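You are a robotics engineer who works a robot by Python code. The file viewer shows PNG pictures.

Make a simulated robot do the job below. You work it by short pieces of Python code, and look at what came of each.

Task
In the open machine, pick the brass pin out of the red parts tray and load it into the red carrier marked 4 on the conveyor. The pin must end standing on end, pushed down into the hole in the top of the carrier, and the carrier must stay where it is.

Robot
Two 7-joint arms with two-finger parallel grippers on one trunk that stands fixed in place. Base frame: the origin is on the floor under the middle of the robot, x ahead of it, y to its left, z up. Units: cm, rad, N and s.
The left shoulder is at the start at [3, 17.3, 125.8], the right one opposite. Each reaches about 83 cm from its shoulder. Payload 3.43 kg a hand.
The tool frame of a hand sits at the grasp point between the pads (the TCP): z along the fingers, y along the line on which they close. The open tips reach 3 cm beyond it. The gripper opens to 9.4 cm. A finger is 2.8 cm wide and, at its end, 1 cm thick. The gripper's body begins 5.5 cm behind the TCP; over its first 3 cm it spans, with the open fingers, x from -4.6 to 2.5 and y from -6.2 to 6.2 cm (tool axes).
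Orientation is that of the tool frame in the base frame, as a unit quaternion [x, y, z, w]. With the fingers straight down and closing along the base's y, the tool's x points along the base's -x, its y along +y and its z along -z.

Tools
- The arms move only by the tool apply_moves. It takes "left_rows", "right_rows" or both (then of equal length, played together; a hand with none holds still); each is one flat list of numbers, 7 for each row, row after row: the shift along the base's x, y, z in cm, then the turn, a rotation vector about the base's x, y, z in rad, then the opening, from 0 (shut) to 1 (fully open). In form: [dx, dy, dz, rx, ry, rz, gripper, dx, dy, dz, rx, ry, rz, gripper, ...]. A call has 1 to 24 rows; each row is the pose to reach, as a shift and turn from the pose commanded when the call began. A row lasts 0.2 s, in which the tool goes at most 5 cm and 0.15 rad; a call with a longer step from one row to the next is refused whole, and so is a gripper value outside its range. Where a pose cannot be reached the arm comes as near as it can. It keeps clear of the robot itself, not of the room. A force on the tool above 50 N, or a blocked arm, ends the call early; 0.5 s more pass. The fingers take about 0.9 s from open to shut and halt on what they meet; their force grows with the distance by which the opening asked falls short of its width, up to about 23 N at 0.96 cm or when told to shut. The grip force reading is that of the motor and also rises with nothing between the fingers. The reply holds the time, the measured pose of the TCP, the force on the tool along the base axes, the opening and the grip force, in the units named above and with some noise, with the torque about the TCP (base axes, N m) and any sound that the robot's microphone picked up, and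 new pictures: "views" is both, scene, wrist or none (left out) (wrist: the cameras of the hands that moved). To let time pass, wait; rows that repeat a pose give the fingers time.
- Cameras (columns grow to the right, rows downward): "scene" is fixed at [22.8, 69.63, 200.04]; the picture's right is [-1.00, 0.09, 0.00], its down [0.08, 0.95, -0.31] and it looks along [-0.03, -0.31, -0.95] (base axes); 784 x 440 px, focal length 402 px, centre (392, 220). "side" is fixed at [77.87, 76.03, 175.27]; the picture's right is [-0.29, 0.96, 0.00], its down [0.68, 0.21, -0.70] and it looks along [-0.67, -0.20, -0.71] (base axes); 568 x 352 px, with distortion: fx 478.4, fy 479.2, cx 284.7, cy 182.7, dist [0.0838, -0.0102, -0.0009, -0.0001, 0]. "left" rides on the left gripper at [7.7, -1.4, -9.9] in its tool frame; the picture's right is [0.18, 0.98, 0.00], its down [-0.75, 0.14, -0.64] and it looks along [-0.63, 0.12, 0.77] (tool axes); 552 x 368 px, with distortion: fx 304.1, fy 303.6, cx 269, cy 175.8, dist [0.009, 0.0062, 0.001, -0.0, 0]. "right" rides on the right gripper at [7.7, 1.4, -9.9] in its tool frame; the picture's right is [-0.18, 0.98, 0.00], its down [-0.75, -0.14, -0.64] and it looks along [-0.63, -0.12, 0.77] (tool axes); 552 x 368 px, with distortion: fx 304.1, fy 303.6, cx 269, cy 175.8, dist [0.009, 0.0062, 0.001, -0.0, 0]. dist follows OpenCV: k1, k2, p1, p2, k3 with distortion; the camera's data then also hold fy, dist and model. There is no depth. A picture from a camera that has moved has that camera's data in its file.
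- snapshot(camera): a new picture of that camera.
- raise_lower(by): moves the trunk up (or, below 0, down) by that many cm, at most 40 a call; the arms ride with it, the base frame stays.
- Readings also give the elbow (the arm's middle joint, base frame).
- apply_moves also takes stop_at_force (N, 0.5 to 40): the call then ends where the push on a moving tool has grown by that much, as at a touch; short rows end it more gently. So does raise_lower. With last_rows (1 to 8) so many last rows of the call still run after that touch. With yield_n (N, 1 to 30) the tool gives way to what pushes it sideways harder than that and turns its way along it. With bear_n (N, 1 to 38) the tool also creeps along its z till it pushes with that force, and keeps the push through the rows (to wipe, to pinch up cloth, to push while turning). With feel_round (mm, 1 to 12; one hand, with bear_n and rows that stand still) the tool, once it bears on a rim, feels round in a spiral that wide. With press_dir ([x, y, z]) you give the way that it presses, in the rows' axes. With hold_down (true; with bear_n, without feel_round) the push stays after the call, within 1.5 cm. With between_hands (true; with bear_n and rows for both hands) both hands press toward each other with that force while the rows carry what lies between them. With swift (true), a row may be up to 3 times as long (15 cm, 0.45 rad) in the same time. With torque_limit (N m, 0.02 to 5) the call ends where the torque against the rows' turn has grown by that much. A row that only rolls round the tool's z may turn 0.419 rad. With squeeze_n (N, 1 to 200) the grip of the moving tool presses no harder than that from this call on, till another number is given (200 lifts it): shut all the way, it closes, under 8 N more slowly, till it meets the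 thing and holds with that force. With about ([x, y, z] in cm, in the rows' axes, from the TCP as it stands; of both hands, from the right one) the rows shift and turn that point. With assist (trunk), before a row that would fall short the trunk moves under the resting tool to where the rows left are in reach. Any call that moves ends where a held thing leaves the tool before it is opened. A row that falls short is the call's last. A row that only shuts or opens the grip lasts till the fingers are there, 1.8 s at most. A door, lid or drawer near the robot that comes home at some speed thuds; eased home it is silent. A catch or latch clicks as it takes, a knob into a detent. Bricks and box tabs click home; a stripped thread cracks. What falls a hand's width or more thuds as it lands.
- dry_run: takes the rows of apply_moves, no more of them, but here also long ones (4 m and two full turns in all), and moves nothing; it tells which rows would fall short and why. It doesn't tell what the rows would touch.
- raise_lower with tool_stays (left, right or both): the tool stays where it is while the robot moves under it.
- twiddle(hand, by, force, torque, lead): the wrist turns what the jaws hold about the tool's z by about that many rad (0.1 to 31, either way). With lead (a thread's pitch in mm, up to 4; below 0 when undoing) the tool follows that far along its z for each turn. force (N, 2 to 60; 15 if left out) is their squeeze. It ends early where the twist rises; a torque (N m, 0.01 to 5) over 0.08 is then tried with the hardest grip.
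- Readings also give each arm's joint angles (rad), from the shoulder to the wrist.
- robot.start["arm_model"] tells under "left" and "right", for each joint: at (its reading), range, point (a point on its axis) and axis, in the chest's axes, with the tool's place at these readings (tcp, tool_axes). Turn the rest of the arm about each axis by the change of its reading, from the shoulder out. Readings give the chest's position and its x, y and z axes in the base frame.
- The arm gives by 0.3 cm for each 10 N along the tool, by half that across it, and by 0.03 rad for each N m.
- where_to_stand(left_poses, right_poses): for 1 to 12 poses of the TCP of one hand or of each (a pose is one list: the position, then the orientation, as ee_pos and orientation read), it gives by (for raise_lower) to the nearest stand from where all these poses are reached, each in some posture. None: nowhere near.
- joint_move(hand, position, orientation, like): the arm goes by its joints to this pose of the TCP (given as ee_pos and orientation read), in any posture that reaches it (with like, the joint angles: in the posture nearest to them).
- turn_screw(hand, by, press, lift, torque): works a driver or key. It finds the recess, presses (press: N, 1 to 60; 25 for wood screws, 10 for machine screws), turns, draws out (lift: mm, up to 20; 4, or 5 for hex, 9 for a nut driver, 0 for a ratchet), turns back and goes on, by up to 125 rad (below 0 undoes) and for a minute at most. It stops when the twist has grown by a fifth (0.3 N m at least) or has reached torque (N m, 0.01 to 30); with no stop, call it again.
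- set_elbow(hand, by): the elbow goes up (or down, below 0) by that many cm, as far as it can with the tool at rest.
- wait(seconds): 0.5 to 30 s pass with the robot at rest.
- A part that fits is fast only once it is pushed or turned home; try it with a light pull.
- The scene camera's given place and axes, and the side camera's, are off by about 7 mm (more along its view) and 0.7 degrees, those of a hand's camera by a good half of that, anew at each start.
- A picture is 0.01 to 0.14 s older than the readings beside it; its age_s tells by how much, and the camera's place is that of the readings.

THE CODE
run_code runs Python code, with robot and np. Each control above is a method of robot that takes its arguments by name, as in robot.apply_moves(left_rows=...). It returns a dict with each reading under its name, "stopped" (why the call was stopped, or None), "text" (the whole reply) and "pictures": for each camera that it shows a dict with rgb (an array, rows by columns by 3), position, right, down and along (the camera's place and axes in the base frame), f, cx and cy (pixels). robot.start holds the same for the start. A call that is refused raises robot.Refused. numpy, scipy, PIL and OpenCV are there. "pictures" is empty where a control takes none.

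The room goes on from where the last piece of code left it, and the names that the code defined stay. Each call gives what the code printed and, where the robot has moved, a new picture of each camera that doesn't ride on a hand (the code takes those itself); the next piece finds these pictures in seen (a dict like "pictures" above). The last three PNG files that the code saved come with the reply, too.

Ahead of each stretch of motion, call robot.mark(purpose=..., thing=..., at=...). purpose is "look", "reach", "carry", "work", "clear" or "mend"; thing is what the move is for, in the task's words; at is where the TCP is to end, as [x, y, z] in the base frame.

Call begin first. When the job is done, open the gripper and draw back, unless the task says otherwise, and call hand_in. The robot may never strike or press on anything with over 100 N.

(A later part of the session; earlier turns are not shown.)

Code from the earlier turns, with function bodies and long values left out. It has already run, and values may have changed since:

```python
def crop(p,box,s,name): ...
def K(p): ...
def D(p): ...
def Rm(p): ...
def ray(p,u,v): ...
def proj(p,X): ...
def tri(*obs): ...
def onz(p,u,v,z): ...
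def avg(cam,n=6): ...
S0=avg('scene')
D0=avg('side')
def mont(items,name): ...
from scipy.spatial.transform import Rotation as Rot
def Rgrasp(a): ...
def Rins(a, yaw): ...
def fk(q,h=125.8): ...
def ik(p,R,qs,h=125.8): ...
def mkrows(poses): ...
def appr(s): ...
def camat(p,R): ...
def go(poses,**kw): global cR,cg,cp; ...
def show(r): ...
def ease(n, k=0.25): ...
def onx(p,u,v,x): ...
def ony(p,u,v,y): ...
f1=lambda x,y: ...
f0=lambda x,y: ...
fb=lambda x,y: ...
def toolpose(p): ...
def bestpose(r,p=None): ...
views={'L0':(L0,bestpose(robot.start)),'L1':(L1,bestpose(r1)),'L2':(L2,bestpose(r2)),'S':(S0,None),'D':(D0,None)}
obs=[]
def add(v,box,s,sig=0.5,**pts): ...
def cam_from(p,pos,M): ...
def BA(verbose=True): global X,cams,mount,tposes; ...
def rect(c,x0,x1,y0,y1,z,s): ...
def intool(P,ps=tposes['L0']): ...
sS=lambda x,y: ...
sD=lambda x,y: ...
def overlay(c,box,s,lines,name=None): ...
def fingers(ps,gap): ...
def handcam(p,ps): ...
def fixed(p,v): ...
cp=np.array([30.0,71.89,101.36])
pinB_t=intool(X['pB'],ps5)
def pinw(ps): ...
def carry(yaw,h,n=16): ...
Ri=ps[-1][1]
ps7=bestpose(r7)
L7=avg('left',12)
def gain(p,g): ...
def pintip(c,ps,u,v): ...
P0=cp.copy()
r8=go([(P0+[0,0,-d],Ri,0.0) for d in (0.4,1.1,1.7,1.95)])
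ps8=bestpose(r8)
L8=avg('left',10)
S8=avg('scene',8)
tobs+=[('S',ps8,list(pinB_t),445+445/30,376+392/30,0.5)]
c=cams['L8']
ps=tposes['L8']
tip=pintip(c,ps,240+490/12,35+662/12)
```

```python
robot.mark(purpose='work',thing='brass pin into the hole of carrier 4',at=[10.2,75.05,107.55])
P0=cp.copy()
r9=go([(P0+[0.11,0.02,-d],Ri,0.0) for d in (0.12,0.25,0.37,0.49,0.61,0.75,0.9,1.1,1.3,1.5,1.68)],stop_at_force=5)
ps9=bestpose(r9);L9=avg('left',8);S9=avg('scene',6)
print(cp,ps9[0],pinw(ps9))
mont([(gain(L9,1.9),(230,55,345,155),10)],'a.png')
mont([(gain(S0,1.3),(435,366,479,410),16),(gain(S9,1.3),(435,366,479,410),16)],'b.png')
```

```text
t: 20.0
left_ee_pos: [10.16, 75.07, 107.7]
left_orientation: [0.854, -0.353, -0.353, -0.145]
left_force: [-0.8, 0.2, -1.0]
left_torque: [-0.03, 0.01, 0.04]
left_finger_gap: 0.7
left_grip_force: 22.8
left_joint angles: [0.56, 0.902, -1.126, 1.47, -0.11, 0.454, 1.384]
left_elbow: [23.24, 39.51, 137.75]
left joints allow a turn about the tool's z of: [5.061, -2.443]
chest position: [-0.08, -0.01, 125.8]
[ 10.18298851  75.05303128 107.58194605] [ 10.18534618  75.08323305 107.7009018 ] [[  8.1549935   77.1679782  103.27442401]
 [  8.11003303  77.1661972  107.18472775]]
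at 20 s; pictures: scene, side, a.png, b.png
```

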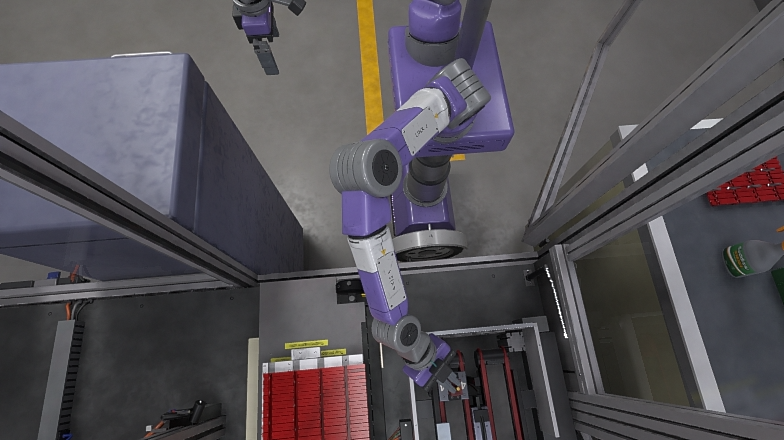

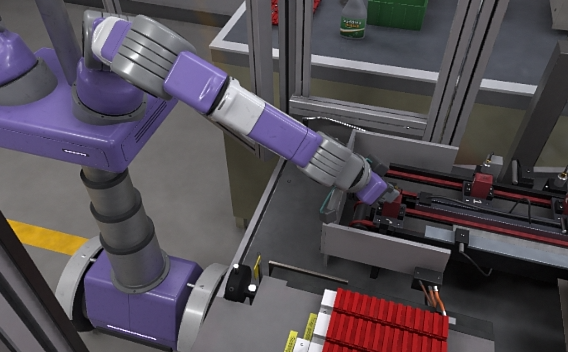

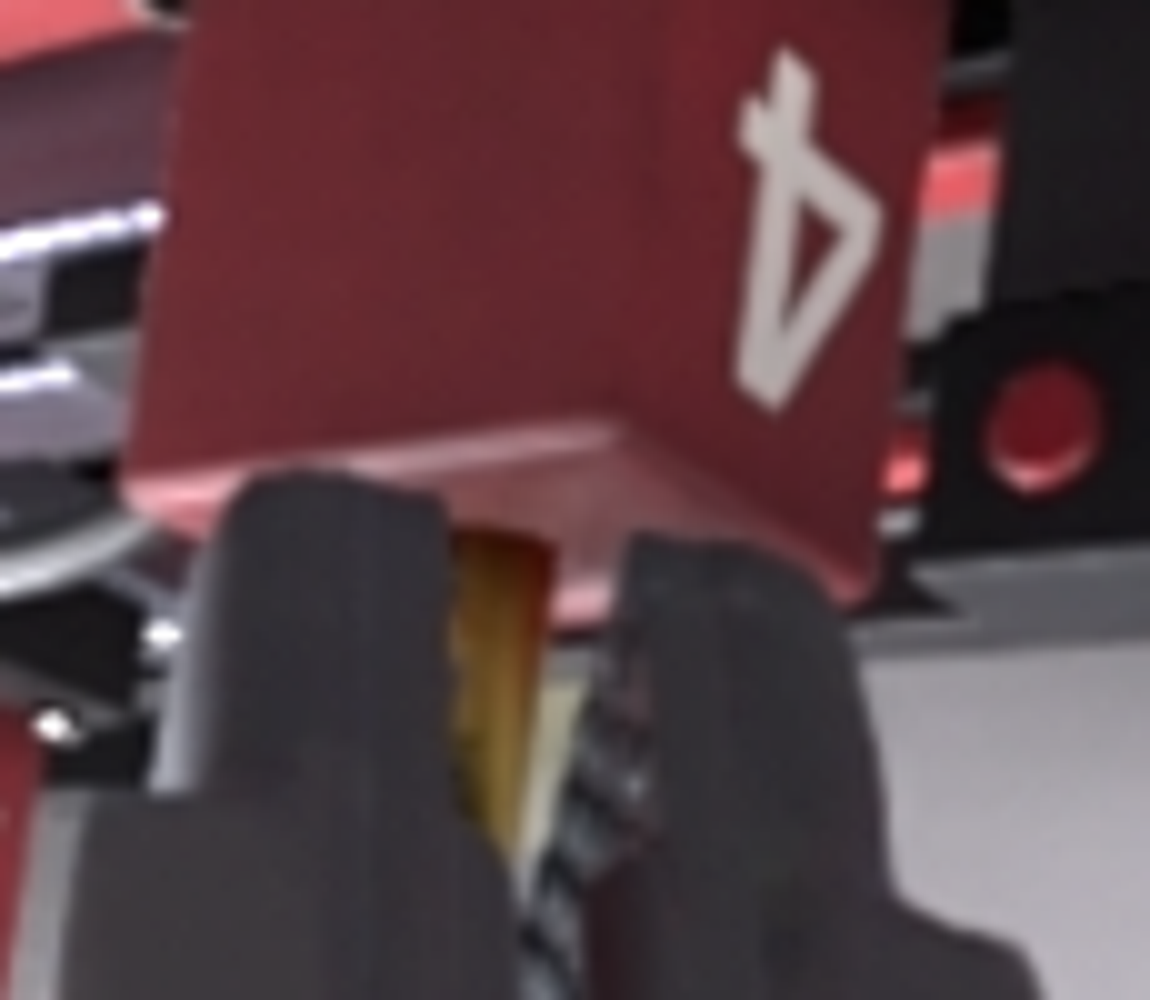

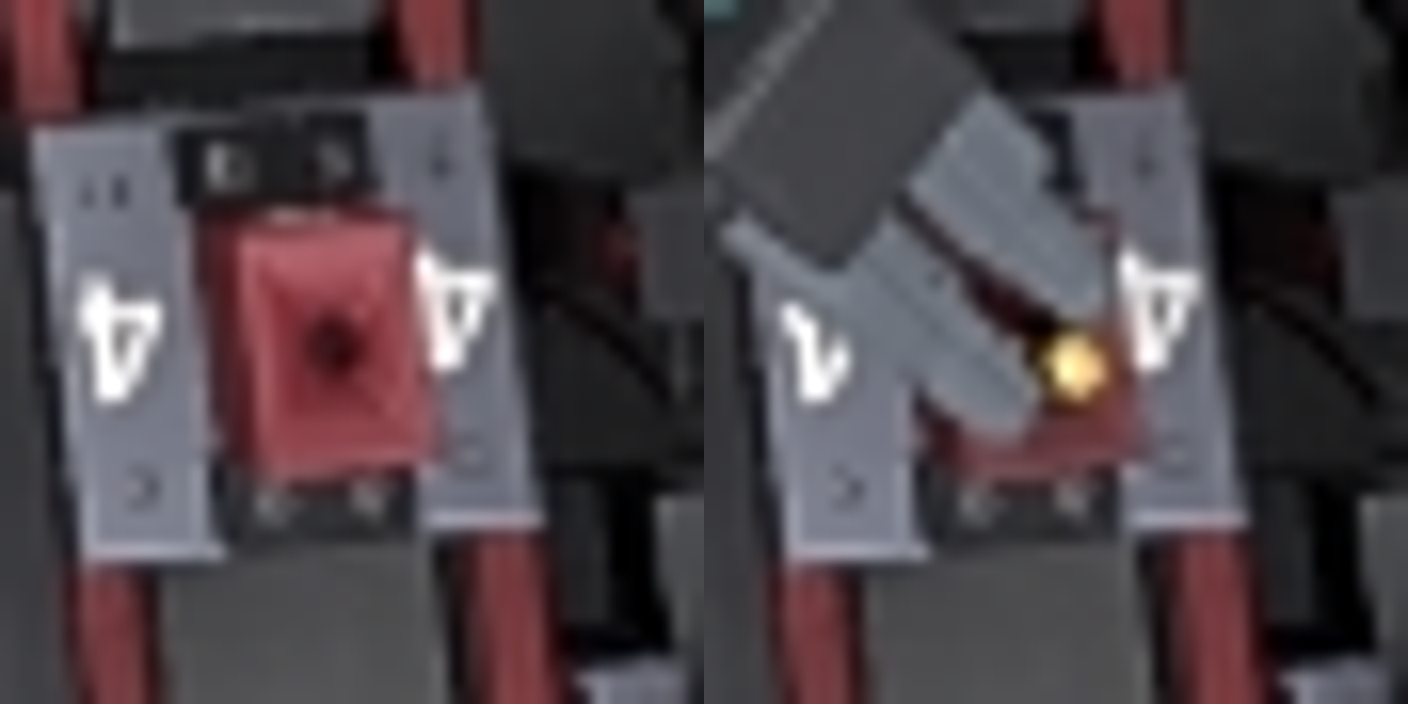

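```python
P0=cp.copy()
r10=go([(P0+[0,-0.02,-0.12],Ri,0.0),(P0+[0,-0.02,-0.2],Ri,0.0),(P0+[0,-0.02,-0.2],Ri,0.2),(P0+[0,-0.02,-0.2],Ri,0.2)],stop_at_force=6)
ps10=bestpose(r10);L10=avg('left',8);S10=avg('scene',6);D10=avg('side',6)
print(cp,ps10[0],pinw(ps10))
c=handcam(gain(L10,1.9),ps10)
H=X['hole']
overlay(c,(230,80,345,190),9,[[H+[.5,.5,h],H+[-.5,-.5,h]] for h in (0,1,2,3)],'a.png')
mont([(gain(S10,1.3),(435,366,479,410),16),(gain(D10,1.5),(372,176,416,220),16)],'b.png')
```

```text
t: 21.4
left_ee_pos: [10.08, 75.0, 107.46]
left_orientation: [0.854, -0.354, -0.353, -0.146]
left_force: [-0.4, -0.3, -0.1]
left_mean force: [-0.2, -0.12, 0.06]
left_torque: [-0.01, -0.03, 0.03]
left_finger_gap: 1.87
left_grip_force: 0.1
left_joint angles: [0.56, 0.906, -1.126, 1.477, -0.11, 0.443, 1.386]
left_elbow: [23.25, 39.69, 137.65]
left joints allow a turn about the tool's z of: [5.061, -2.443]
chest position: [-0.08, -0.01, 125.8]
[ 10.18298851  75.03303128 107.38194605] [ 10.10535231  75.00936695 107.44958375] [[  8.08069482  77.10346619 103.0249131 ]
 [  8.03557389  77.0982755  106.93521196]]
at 21 s; pictures: scene, side, a.png, b.png
```

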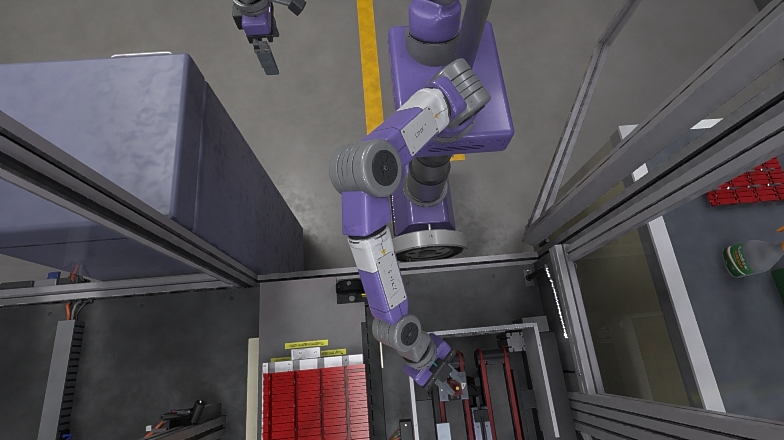

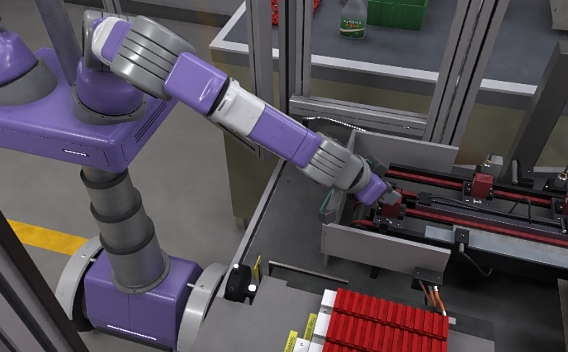

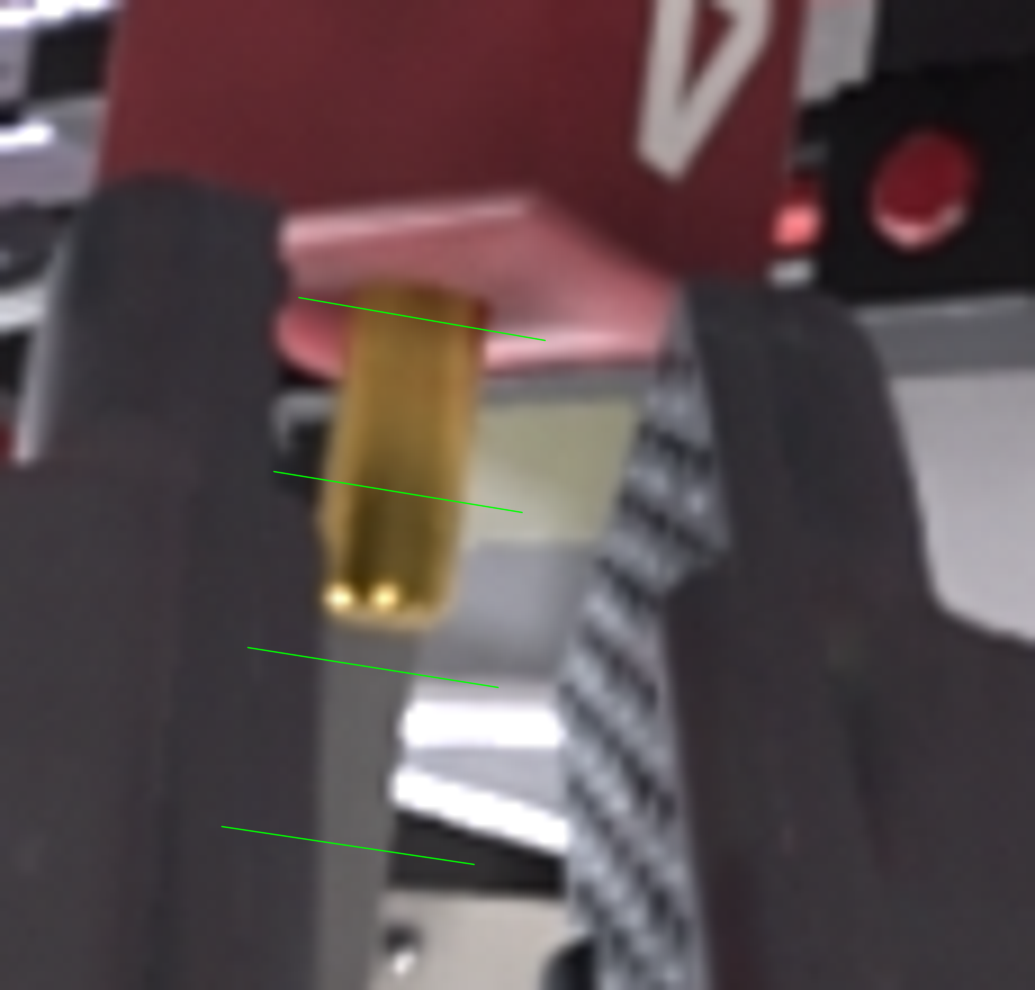

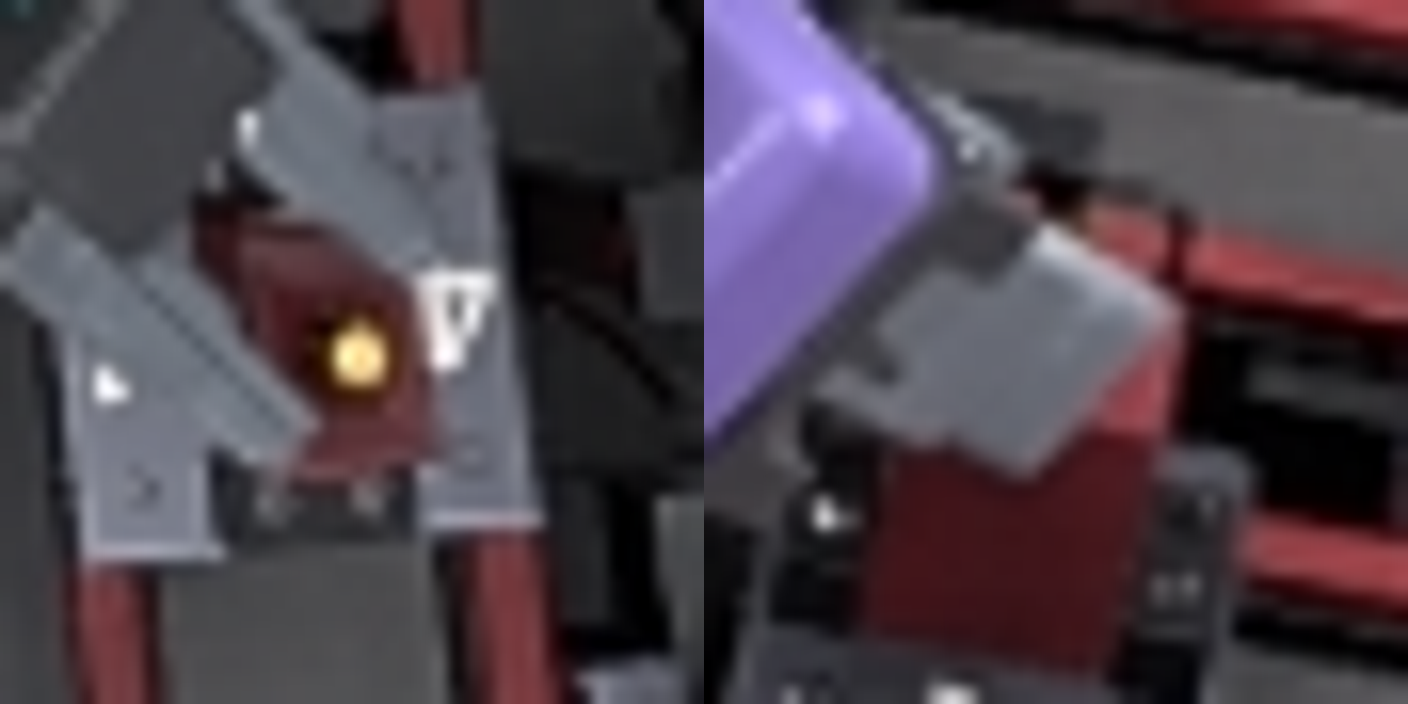

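```python
P0=cp.copy()
P2=np.array([8.12,77.08,106.5])-Ri.apply([1.4,0,3]);print(P2)
P1=P0+[0,0,2.4]
ss=[0.15,0.35,0.55,0.75,0.9,1.0];gs=[0.2,0.2,0.13,0.06,0,0]
robot.mark(purpose='work',thing='press the brass pin home in carrier 4',at=[float(P2[0]),float(P2[1]),float(P2[2]-0.5)])
r11=go([((1-s)**2*P0+2*s*(1-s)*P1+s*s*P2,Ri,g) for s,g in zip(ss,gs)])
ps11=bestpose(r11);L11=avg('left',8)
print(ps11[0]+ps11[1].apply([1.4,0,3]))
overlay(handcam(gain(L11,1.9),ps11),(230,30,345,140),9,[[H+[.5,.5,h],H+[-.5,-.5,h]] for h in (0,1,2)],'a.png');
```

```text
[  8.92        76.28       109.61126984]
t: 23.0
left_ee_pos: [8.92, 76.18, 109.75]
left_orientation: [0.854, -0.354, -0.353, -0.146]
left_force: [-0.2, -1.0, 0.2]
left_torque: [0.0, 0.0, -0.01]
left_finger_gap: 0.02
left_grip_force: 18.2
left_joint angles: [0.593, 0.857, -1.119, 1.443, -0.117, 0.473, 1.335]
left_elbow: [22.44, 40.26, 138.69]
left joints allow a turn about the tool's z of: [4.887, -2.443]
chest position: [-0.09, -0.01, 125.8]
[  8.10984673  76.99565935 106.5803966 ]
at 23 s; pictures: scene, side, a.png
```

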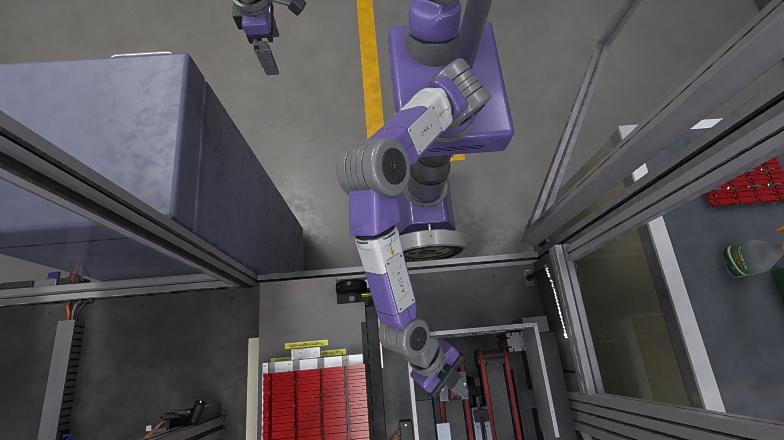

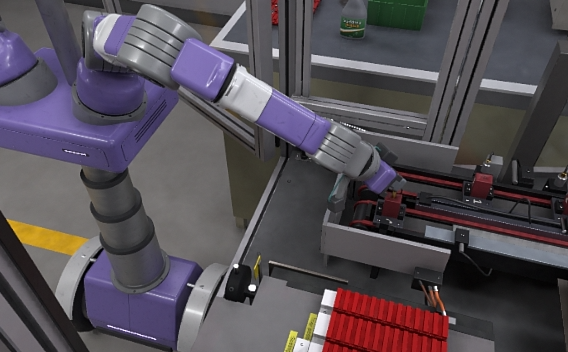

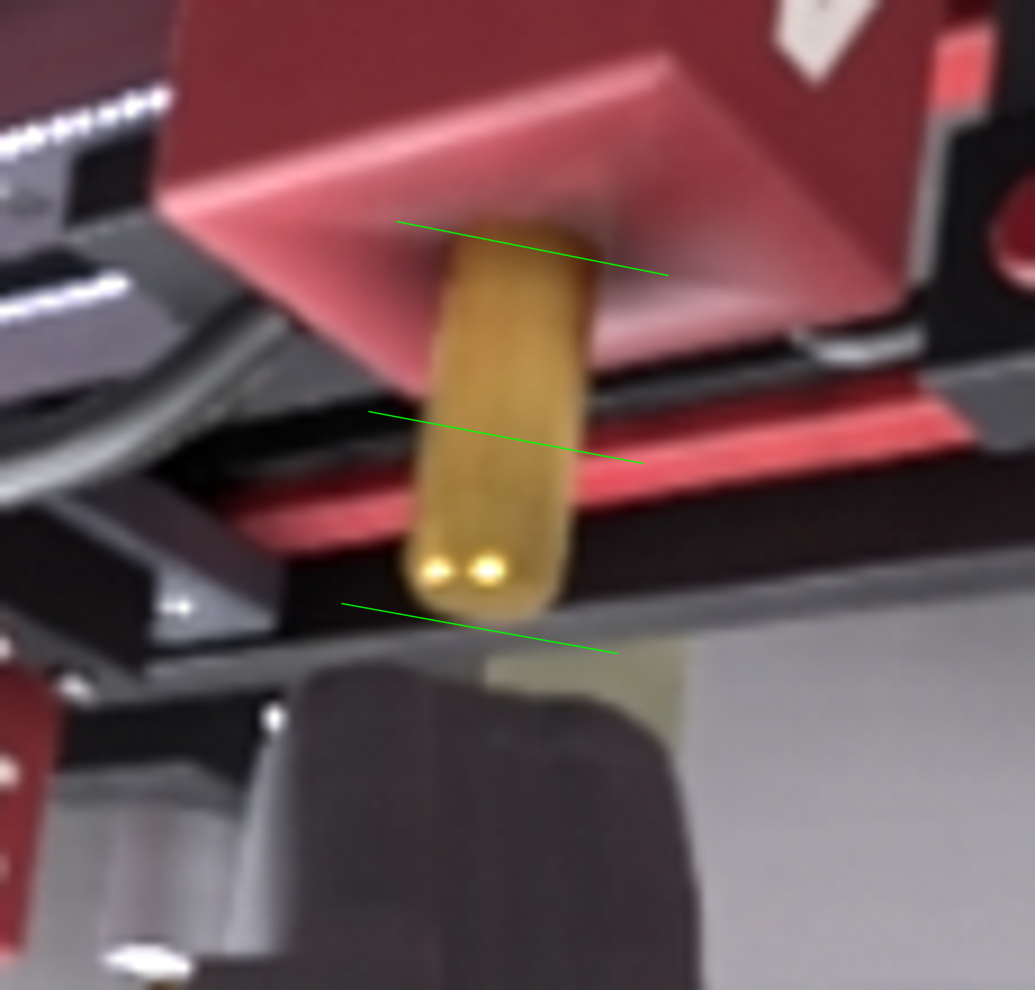

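```python
P0=cp.copy()
r12=go([(P0+[0,0.03,-d],Ri,0.0) for d in np.arange(0.2,1.8,0.15)],stop_at_force=14)
ps12=bestpose(r12);L12=avg('left',8);S12=avg('scene',6);D12=avg('side',6)
print(ps12[0],ps12[0]+ps12[1].apply([1.4,0,3]))
overlay(handcam(gain(L12,1.9),ps12),(230,30,345,140),9,[[H+[.5,.5,h],H+[-.5,-.5,h]] for h in (0,1,2)],'a.png')
mont([(gain(D0,1.5),(372,182,416,230),16),(gain(D12,1.5),(372,182,416,230),16)],'b.png')
```

```text
t: 25.4
left_ee_pos: [8.88, 76.34, 109.19]
left_orientation: [0.852, -0.354, -0.356, -0.15]
left_force: [1.2, 0.1, 2.6]
left_torque: [0.04, 0.01, -0.02]
left_finger_gap: 0.02
left_grip_force: 18.0
left_joint angles: [0.595, 0.88, -1.126, 1.44, -0.113, 0.459, 1.351]
left_elbow: [22.64, 40.04, 138.25]
left joints allow a turn about the tool's z of: [5.061, -2.443]
chest position: [0.03, -0.11, 125.77]
stopped in row 10 (left hand): the force on the tool changed by as much as was asked; the commanded pose now lies on the row's line, as far along as the tool got
[  8.88244106  76.35990972 109.12617906] [  8.07015012  77.1892764  106.02580257]
at 25 s; pictures: scene, side, a.png, b.png
```

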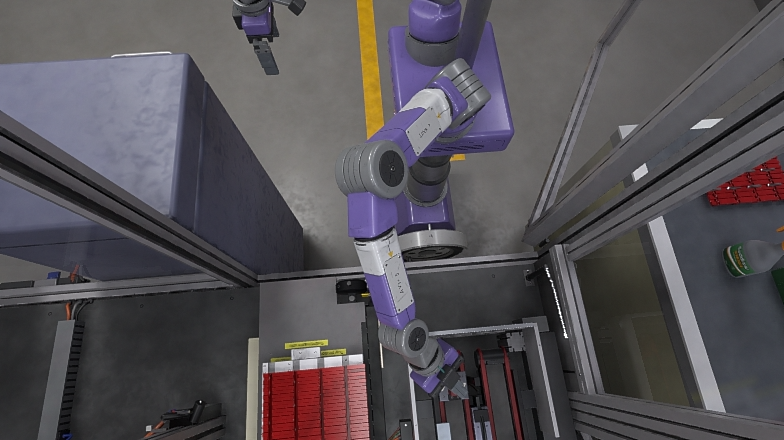

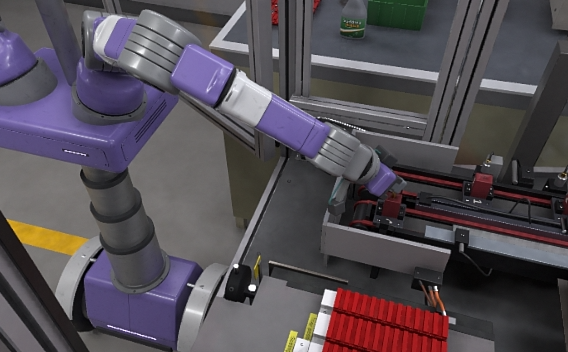

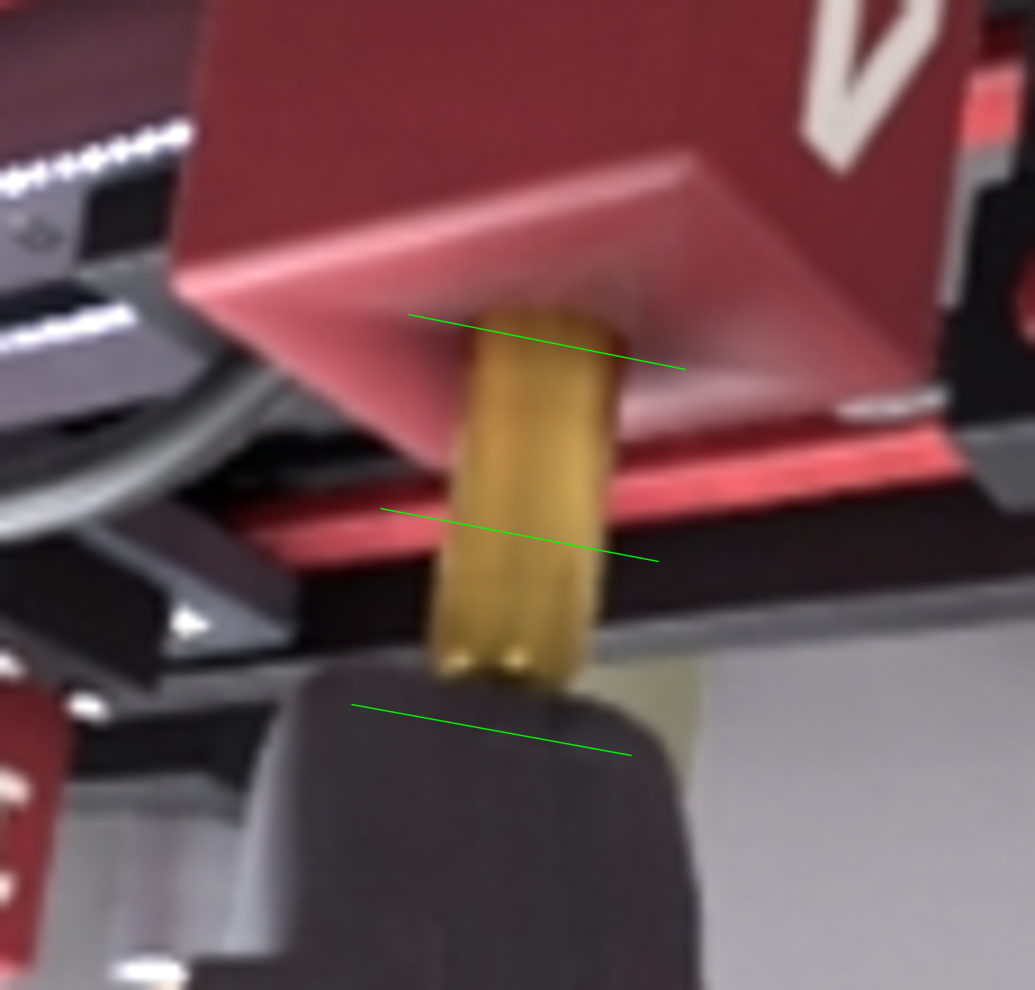

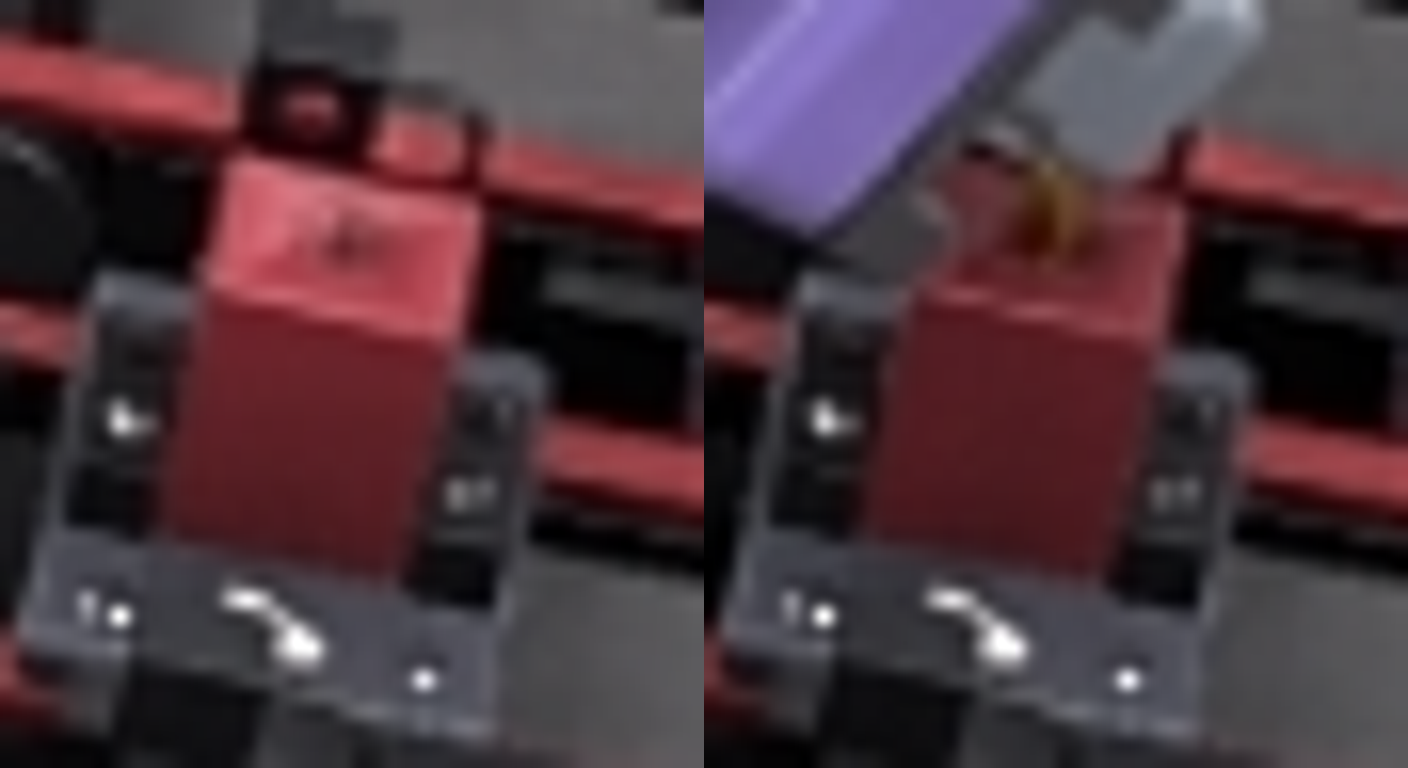

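```python
views['L11']=(L11,ps11);views['L12']=(L12,(np.array(r12['left_ee_pos']),Rot.from_quat(r12['left_orientation'])))
add('L11',(230,30),9,c1=(668,52),c2=(912,296),c4=(153,205),four=(815,87))
add('L12',(230,30),9,c1=(694,150),c2=(935,385),c4=(169,285),four=(839,177))
import io,contextlib
with contextlib.redirect_stdout(io.StringIO()):BA(False)
n=np.array([.7071,-.7071,0])
for v,xy in (('L11',(486,569)),('L12',(516,659))):
    o,d=ray(cams[v],230+xy[0]/9,30+xy[1]/9);A=X['hole']+0.35*n
    print(v,o+d*((A-o)@n)/(d@n),X['hole'])
mont([(gain(L11,1.9),(265,45,310,110),14),(gain(L12,1.9),(268,55,313,120),14)],'a.png')
print(r12.keys())
```

```text
L11 [  8.39243783  76.84129248 106.18885075] [  8.12998845  77.0738131  104.43800462]
L12 [  8.35036072  76.79921537 106.15863047] [  8.12998845  77.0738131  104.43800462]
dict_keys(['stopped', 'text', 't', 'left_ee_pos', 'left_orientation', 'left_force', 'left_torque', 'left_finger_gap', 'left_grip_force', 'left_joint angles', 'left_elbow', 'right_ee_pos', 'right_orientation', 'right_force', 'right_torque', 'right_finger_gap', 'right_grip_force', 'right_joint angles', 'right_elbow', "left joints allow a turn about the tool's z of", 'trunk travel left (down, up)', 'chest position', 'chest axes', 'stopped in row 10 (left hand)', 'pictures'])
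at 25 s; pictures: a.png
```

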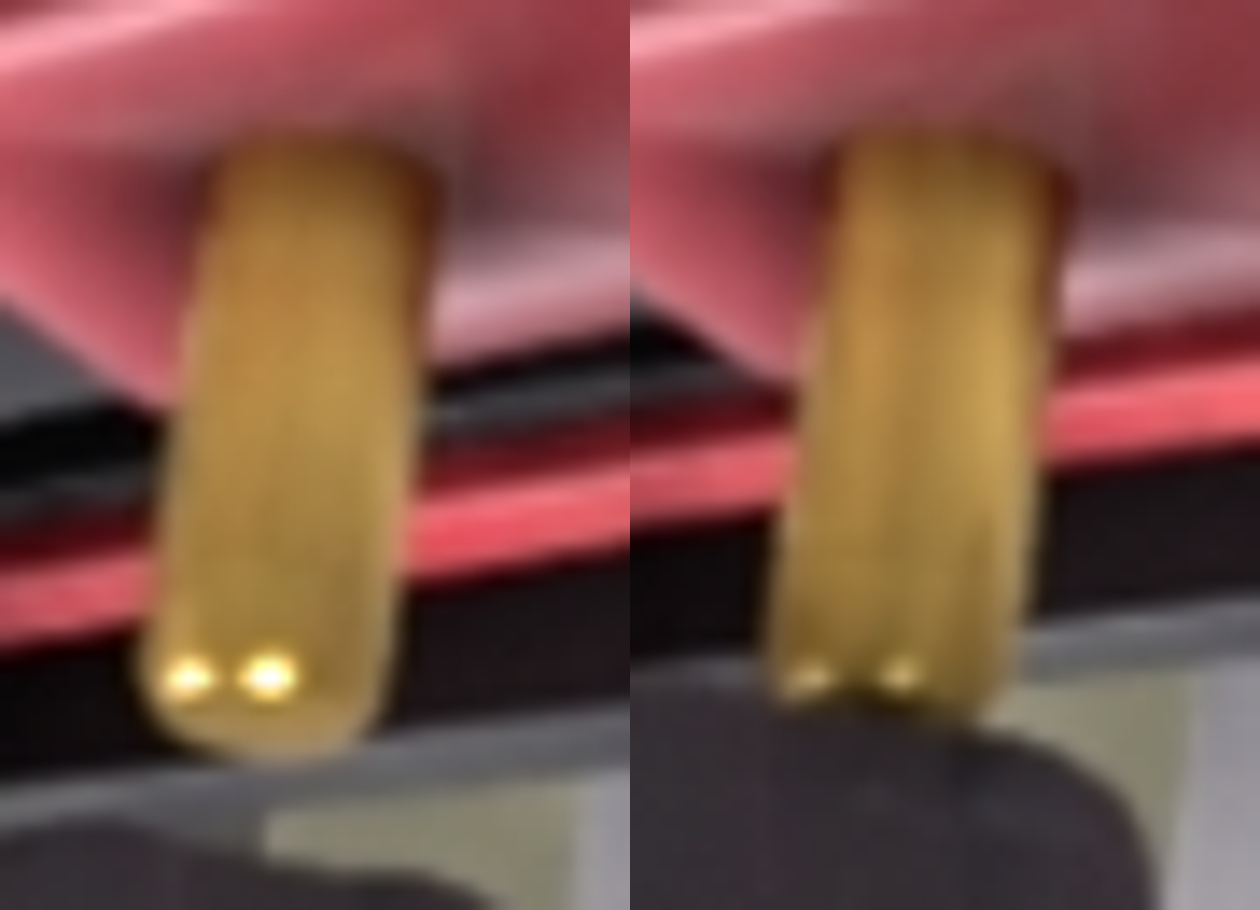

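```python
cp=np.array([8.92,76.31,109.1]);P0=cp.copy();P1=P0+[0,0,7];P2=np.array([17,65,122.])
ss=ease(9,0.3)
poses=[((1-s)**2*P0+2*s*(1-s)*P1+s*s*P2,Ri,float(np.clip((s-0.12)*1.6,0,1))) for s in ss]
print(robot.dry_run(left_rows=mkrows(poses))['text'])
robot.mark(purpose='clear',thing='brass pin in carrier 4',at=[17,65,122])
r13=go(poses)
S13=avg('scene',6);D13=avg('side',6);L13=avg('left',4)
mont([(gain(D0,1.5),(372,178,416,230),14),(gain(D13,1.5),(372,178,416,230),14)],'a.png')
mont([(S0,(250,320,560,440),2.5),(S13,(250,320,560,440),2.5)],'b.png')
mont([(gain(S0,1.3),(430,362,480,412),12),(gain(S13,1.3),(430,362,480,412),12)],'c.png')
```

```text
every row is in reach
t: 27.6
left_ee_pos: [16.96, 64.79, 122.02]
left_orientation: [0.853, -0.353, -0.355, -0.149]
left_force: [-0.6, -0.4, -0.8]
left_torque: [-0.02, -0.02, -0.04]
left_finger_gap: 9.4
left_grip_force: 0.0
left_joint angles: [-0.094, 0.698, -1.522, 1.733, -0.237, 0.695, 1.45]
left_elbow: [24.05, 27.31, 148.32]
left joints allow a turn about the tool's z of: [4.887, -2.618]
chest position: [-0.03, -0.02, 125.75]
at 28 s; pictures: scene, side, a.png, b.png, c.png
```

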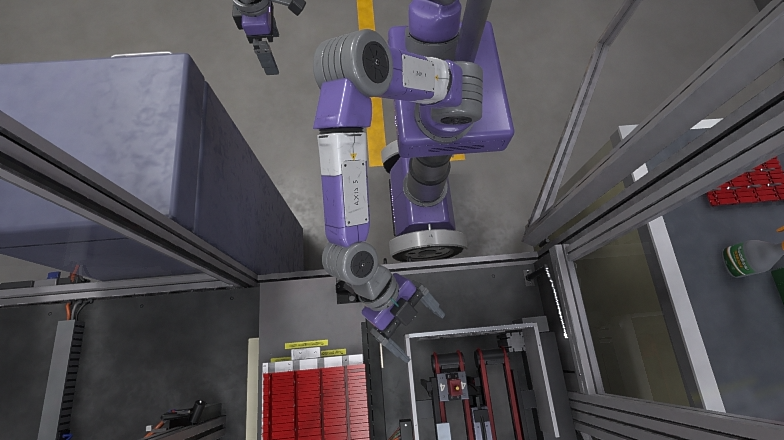

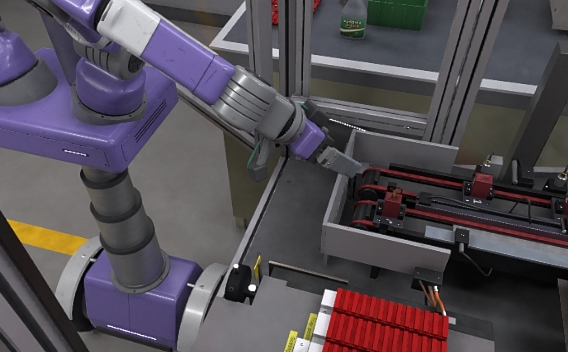

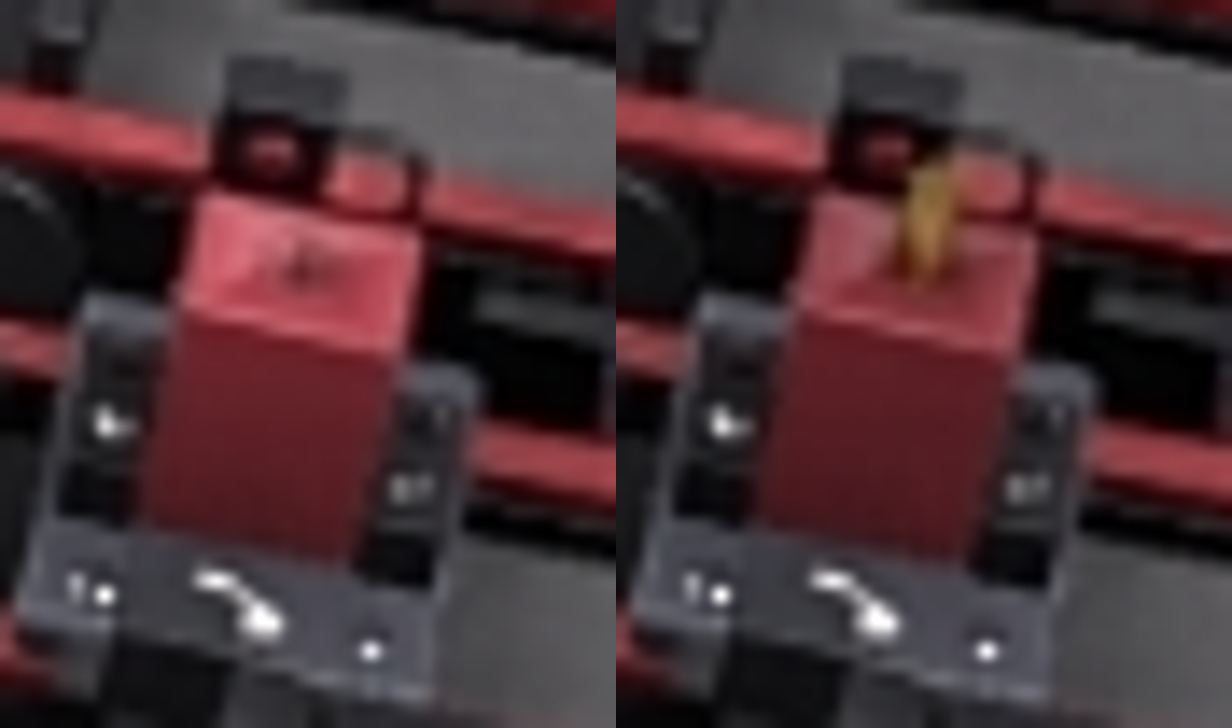

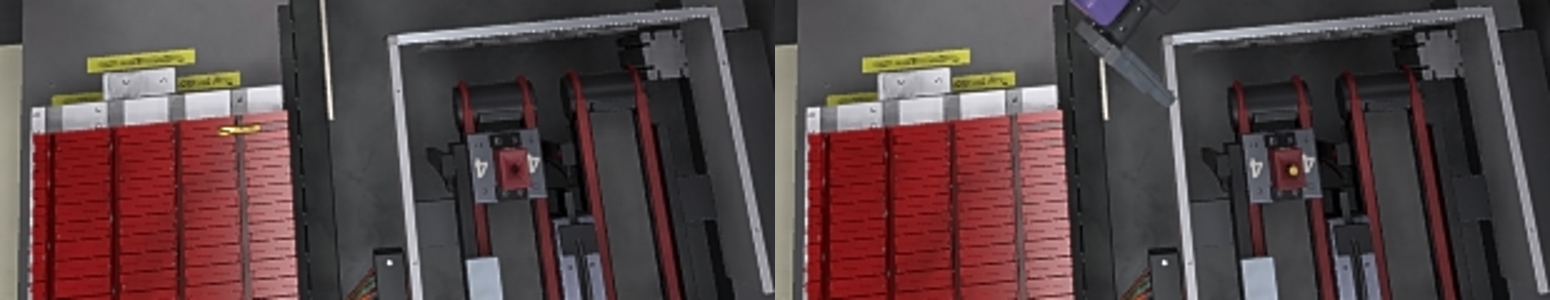

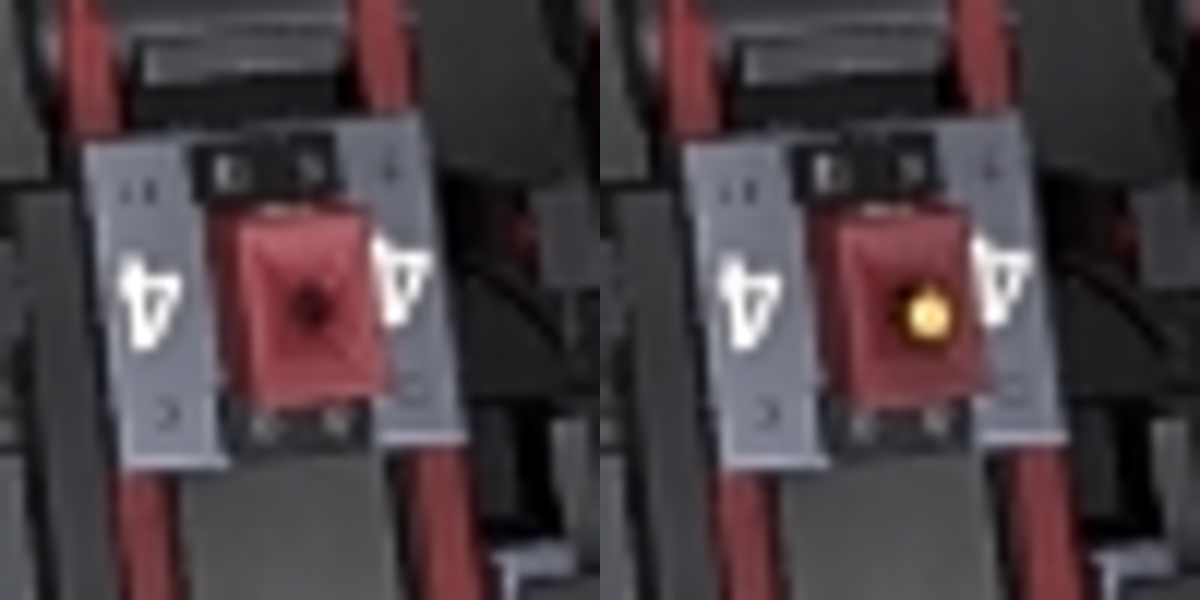

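Request:
hand_in()

```text
Handed in.
```

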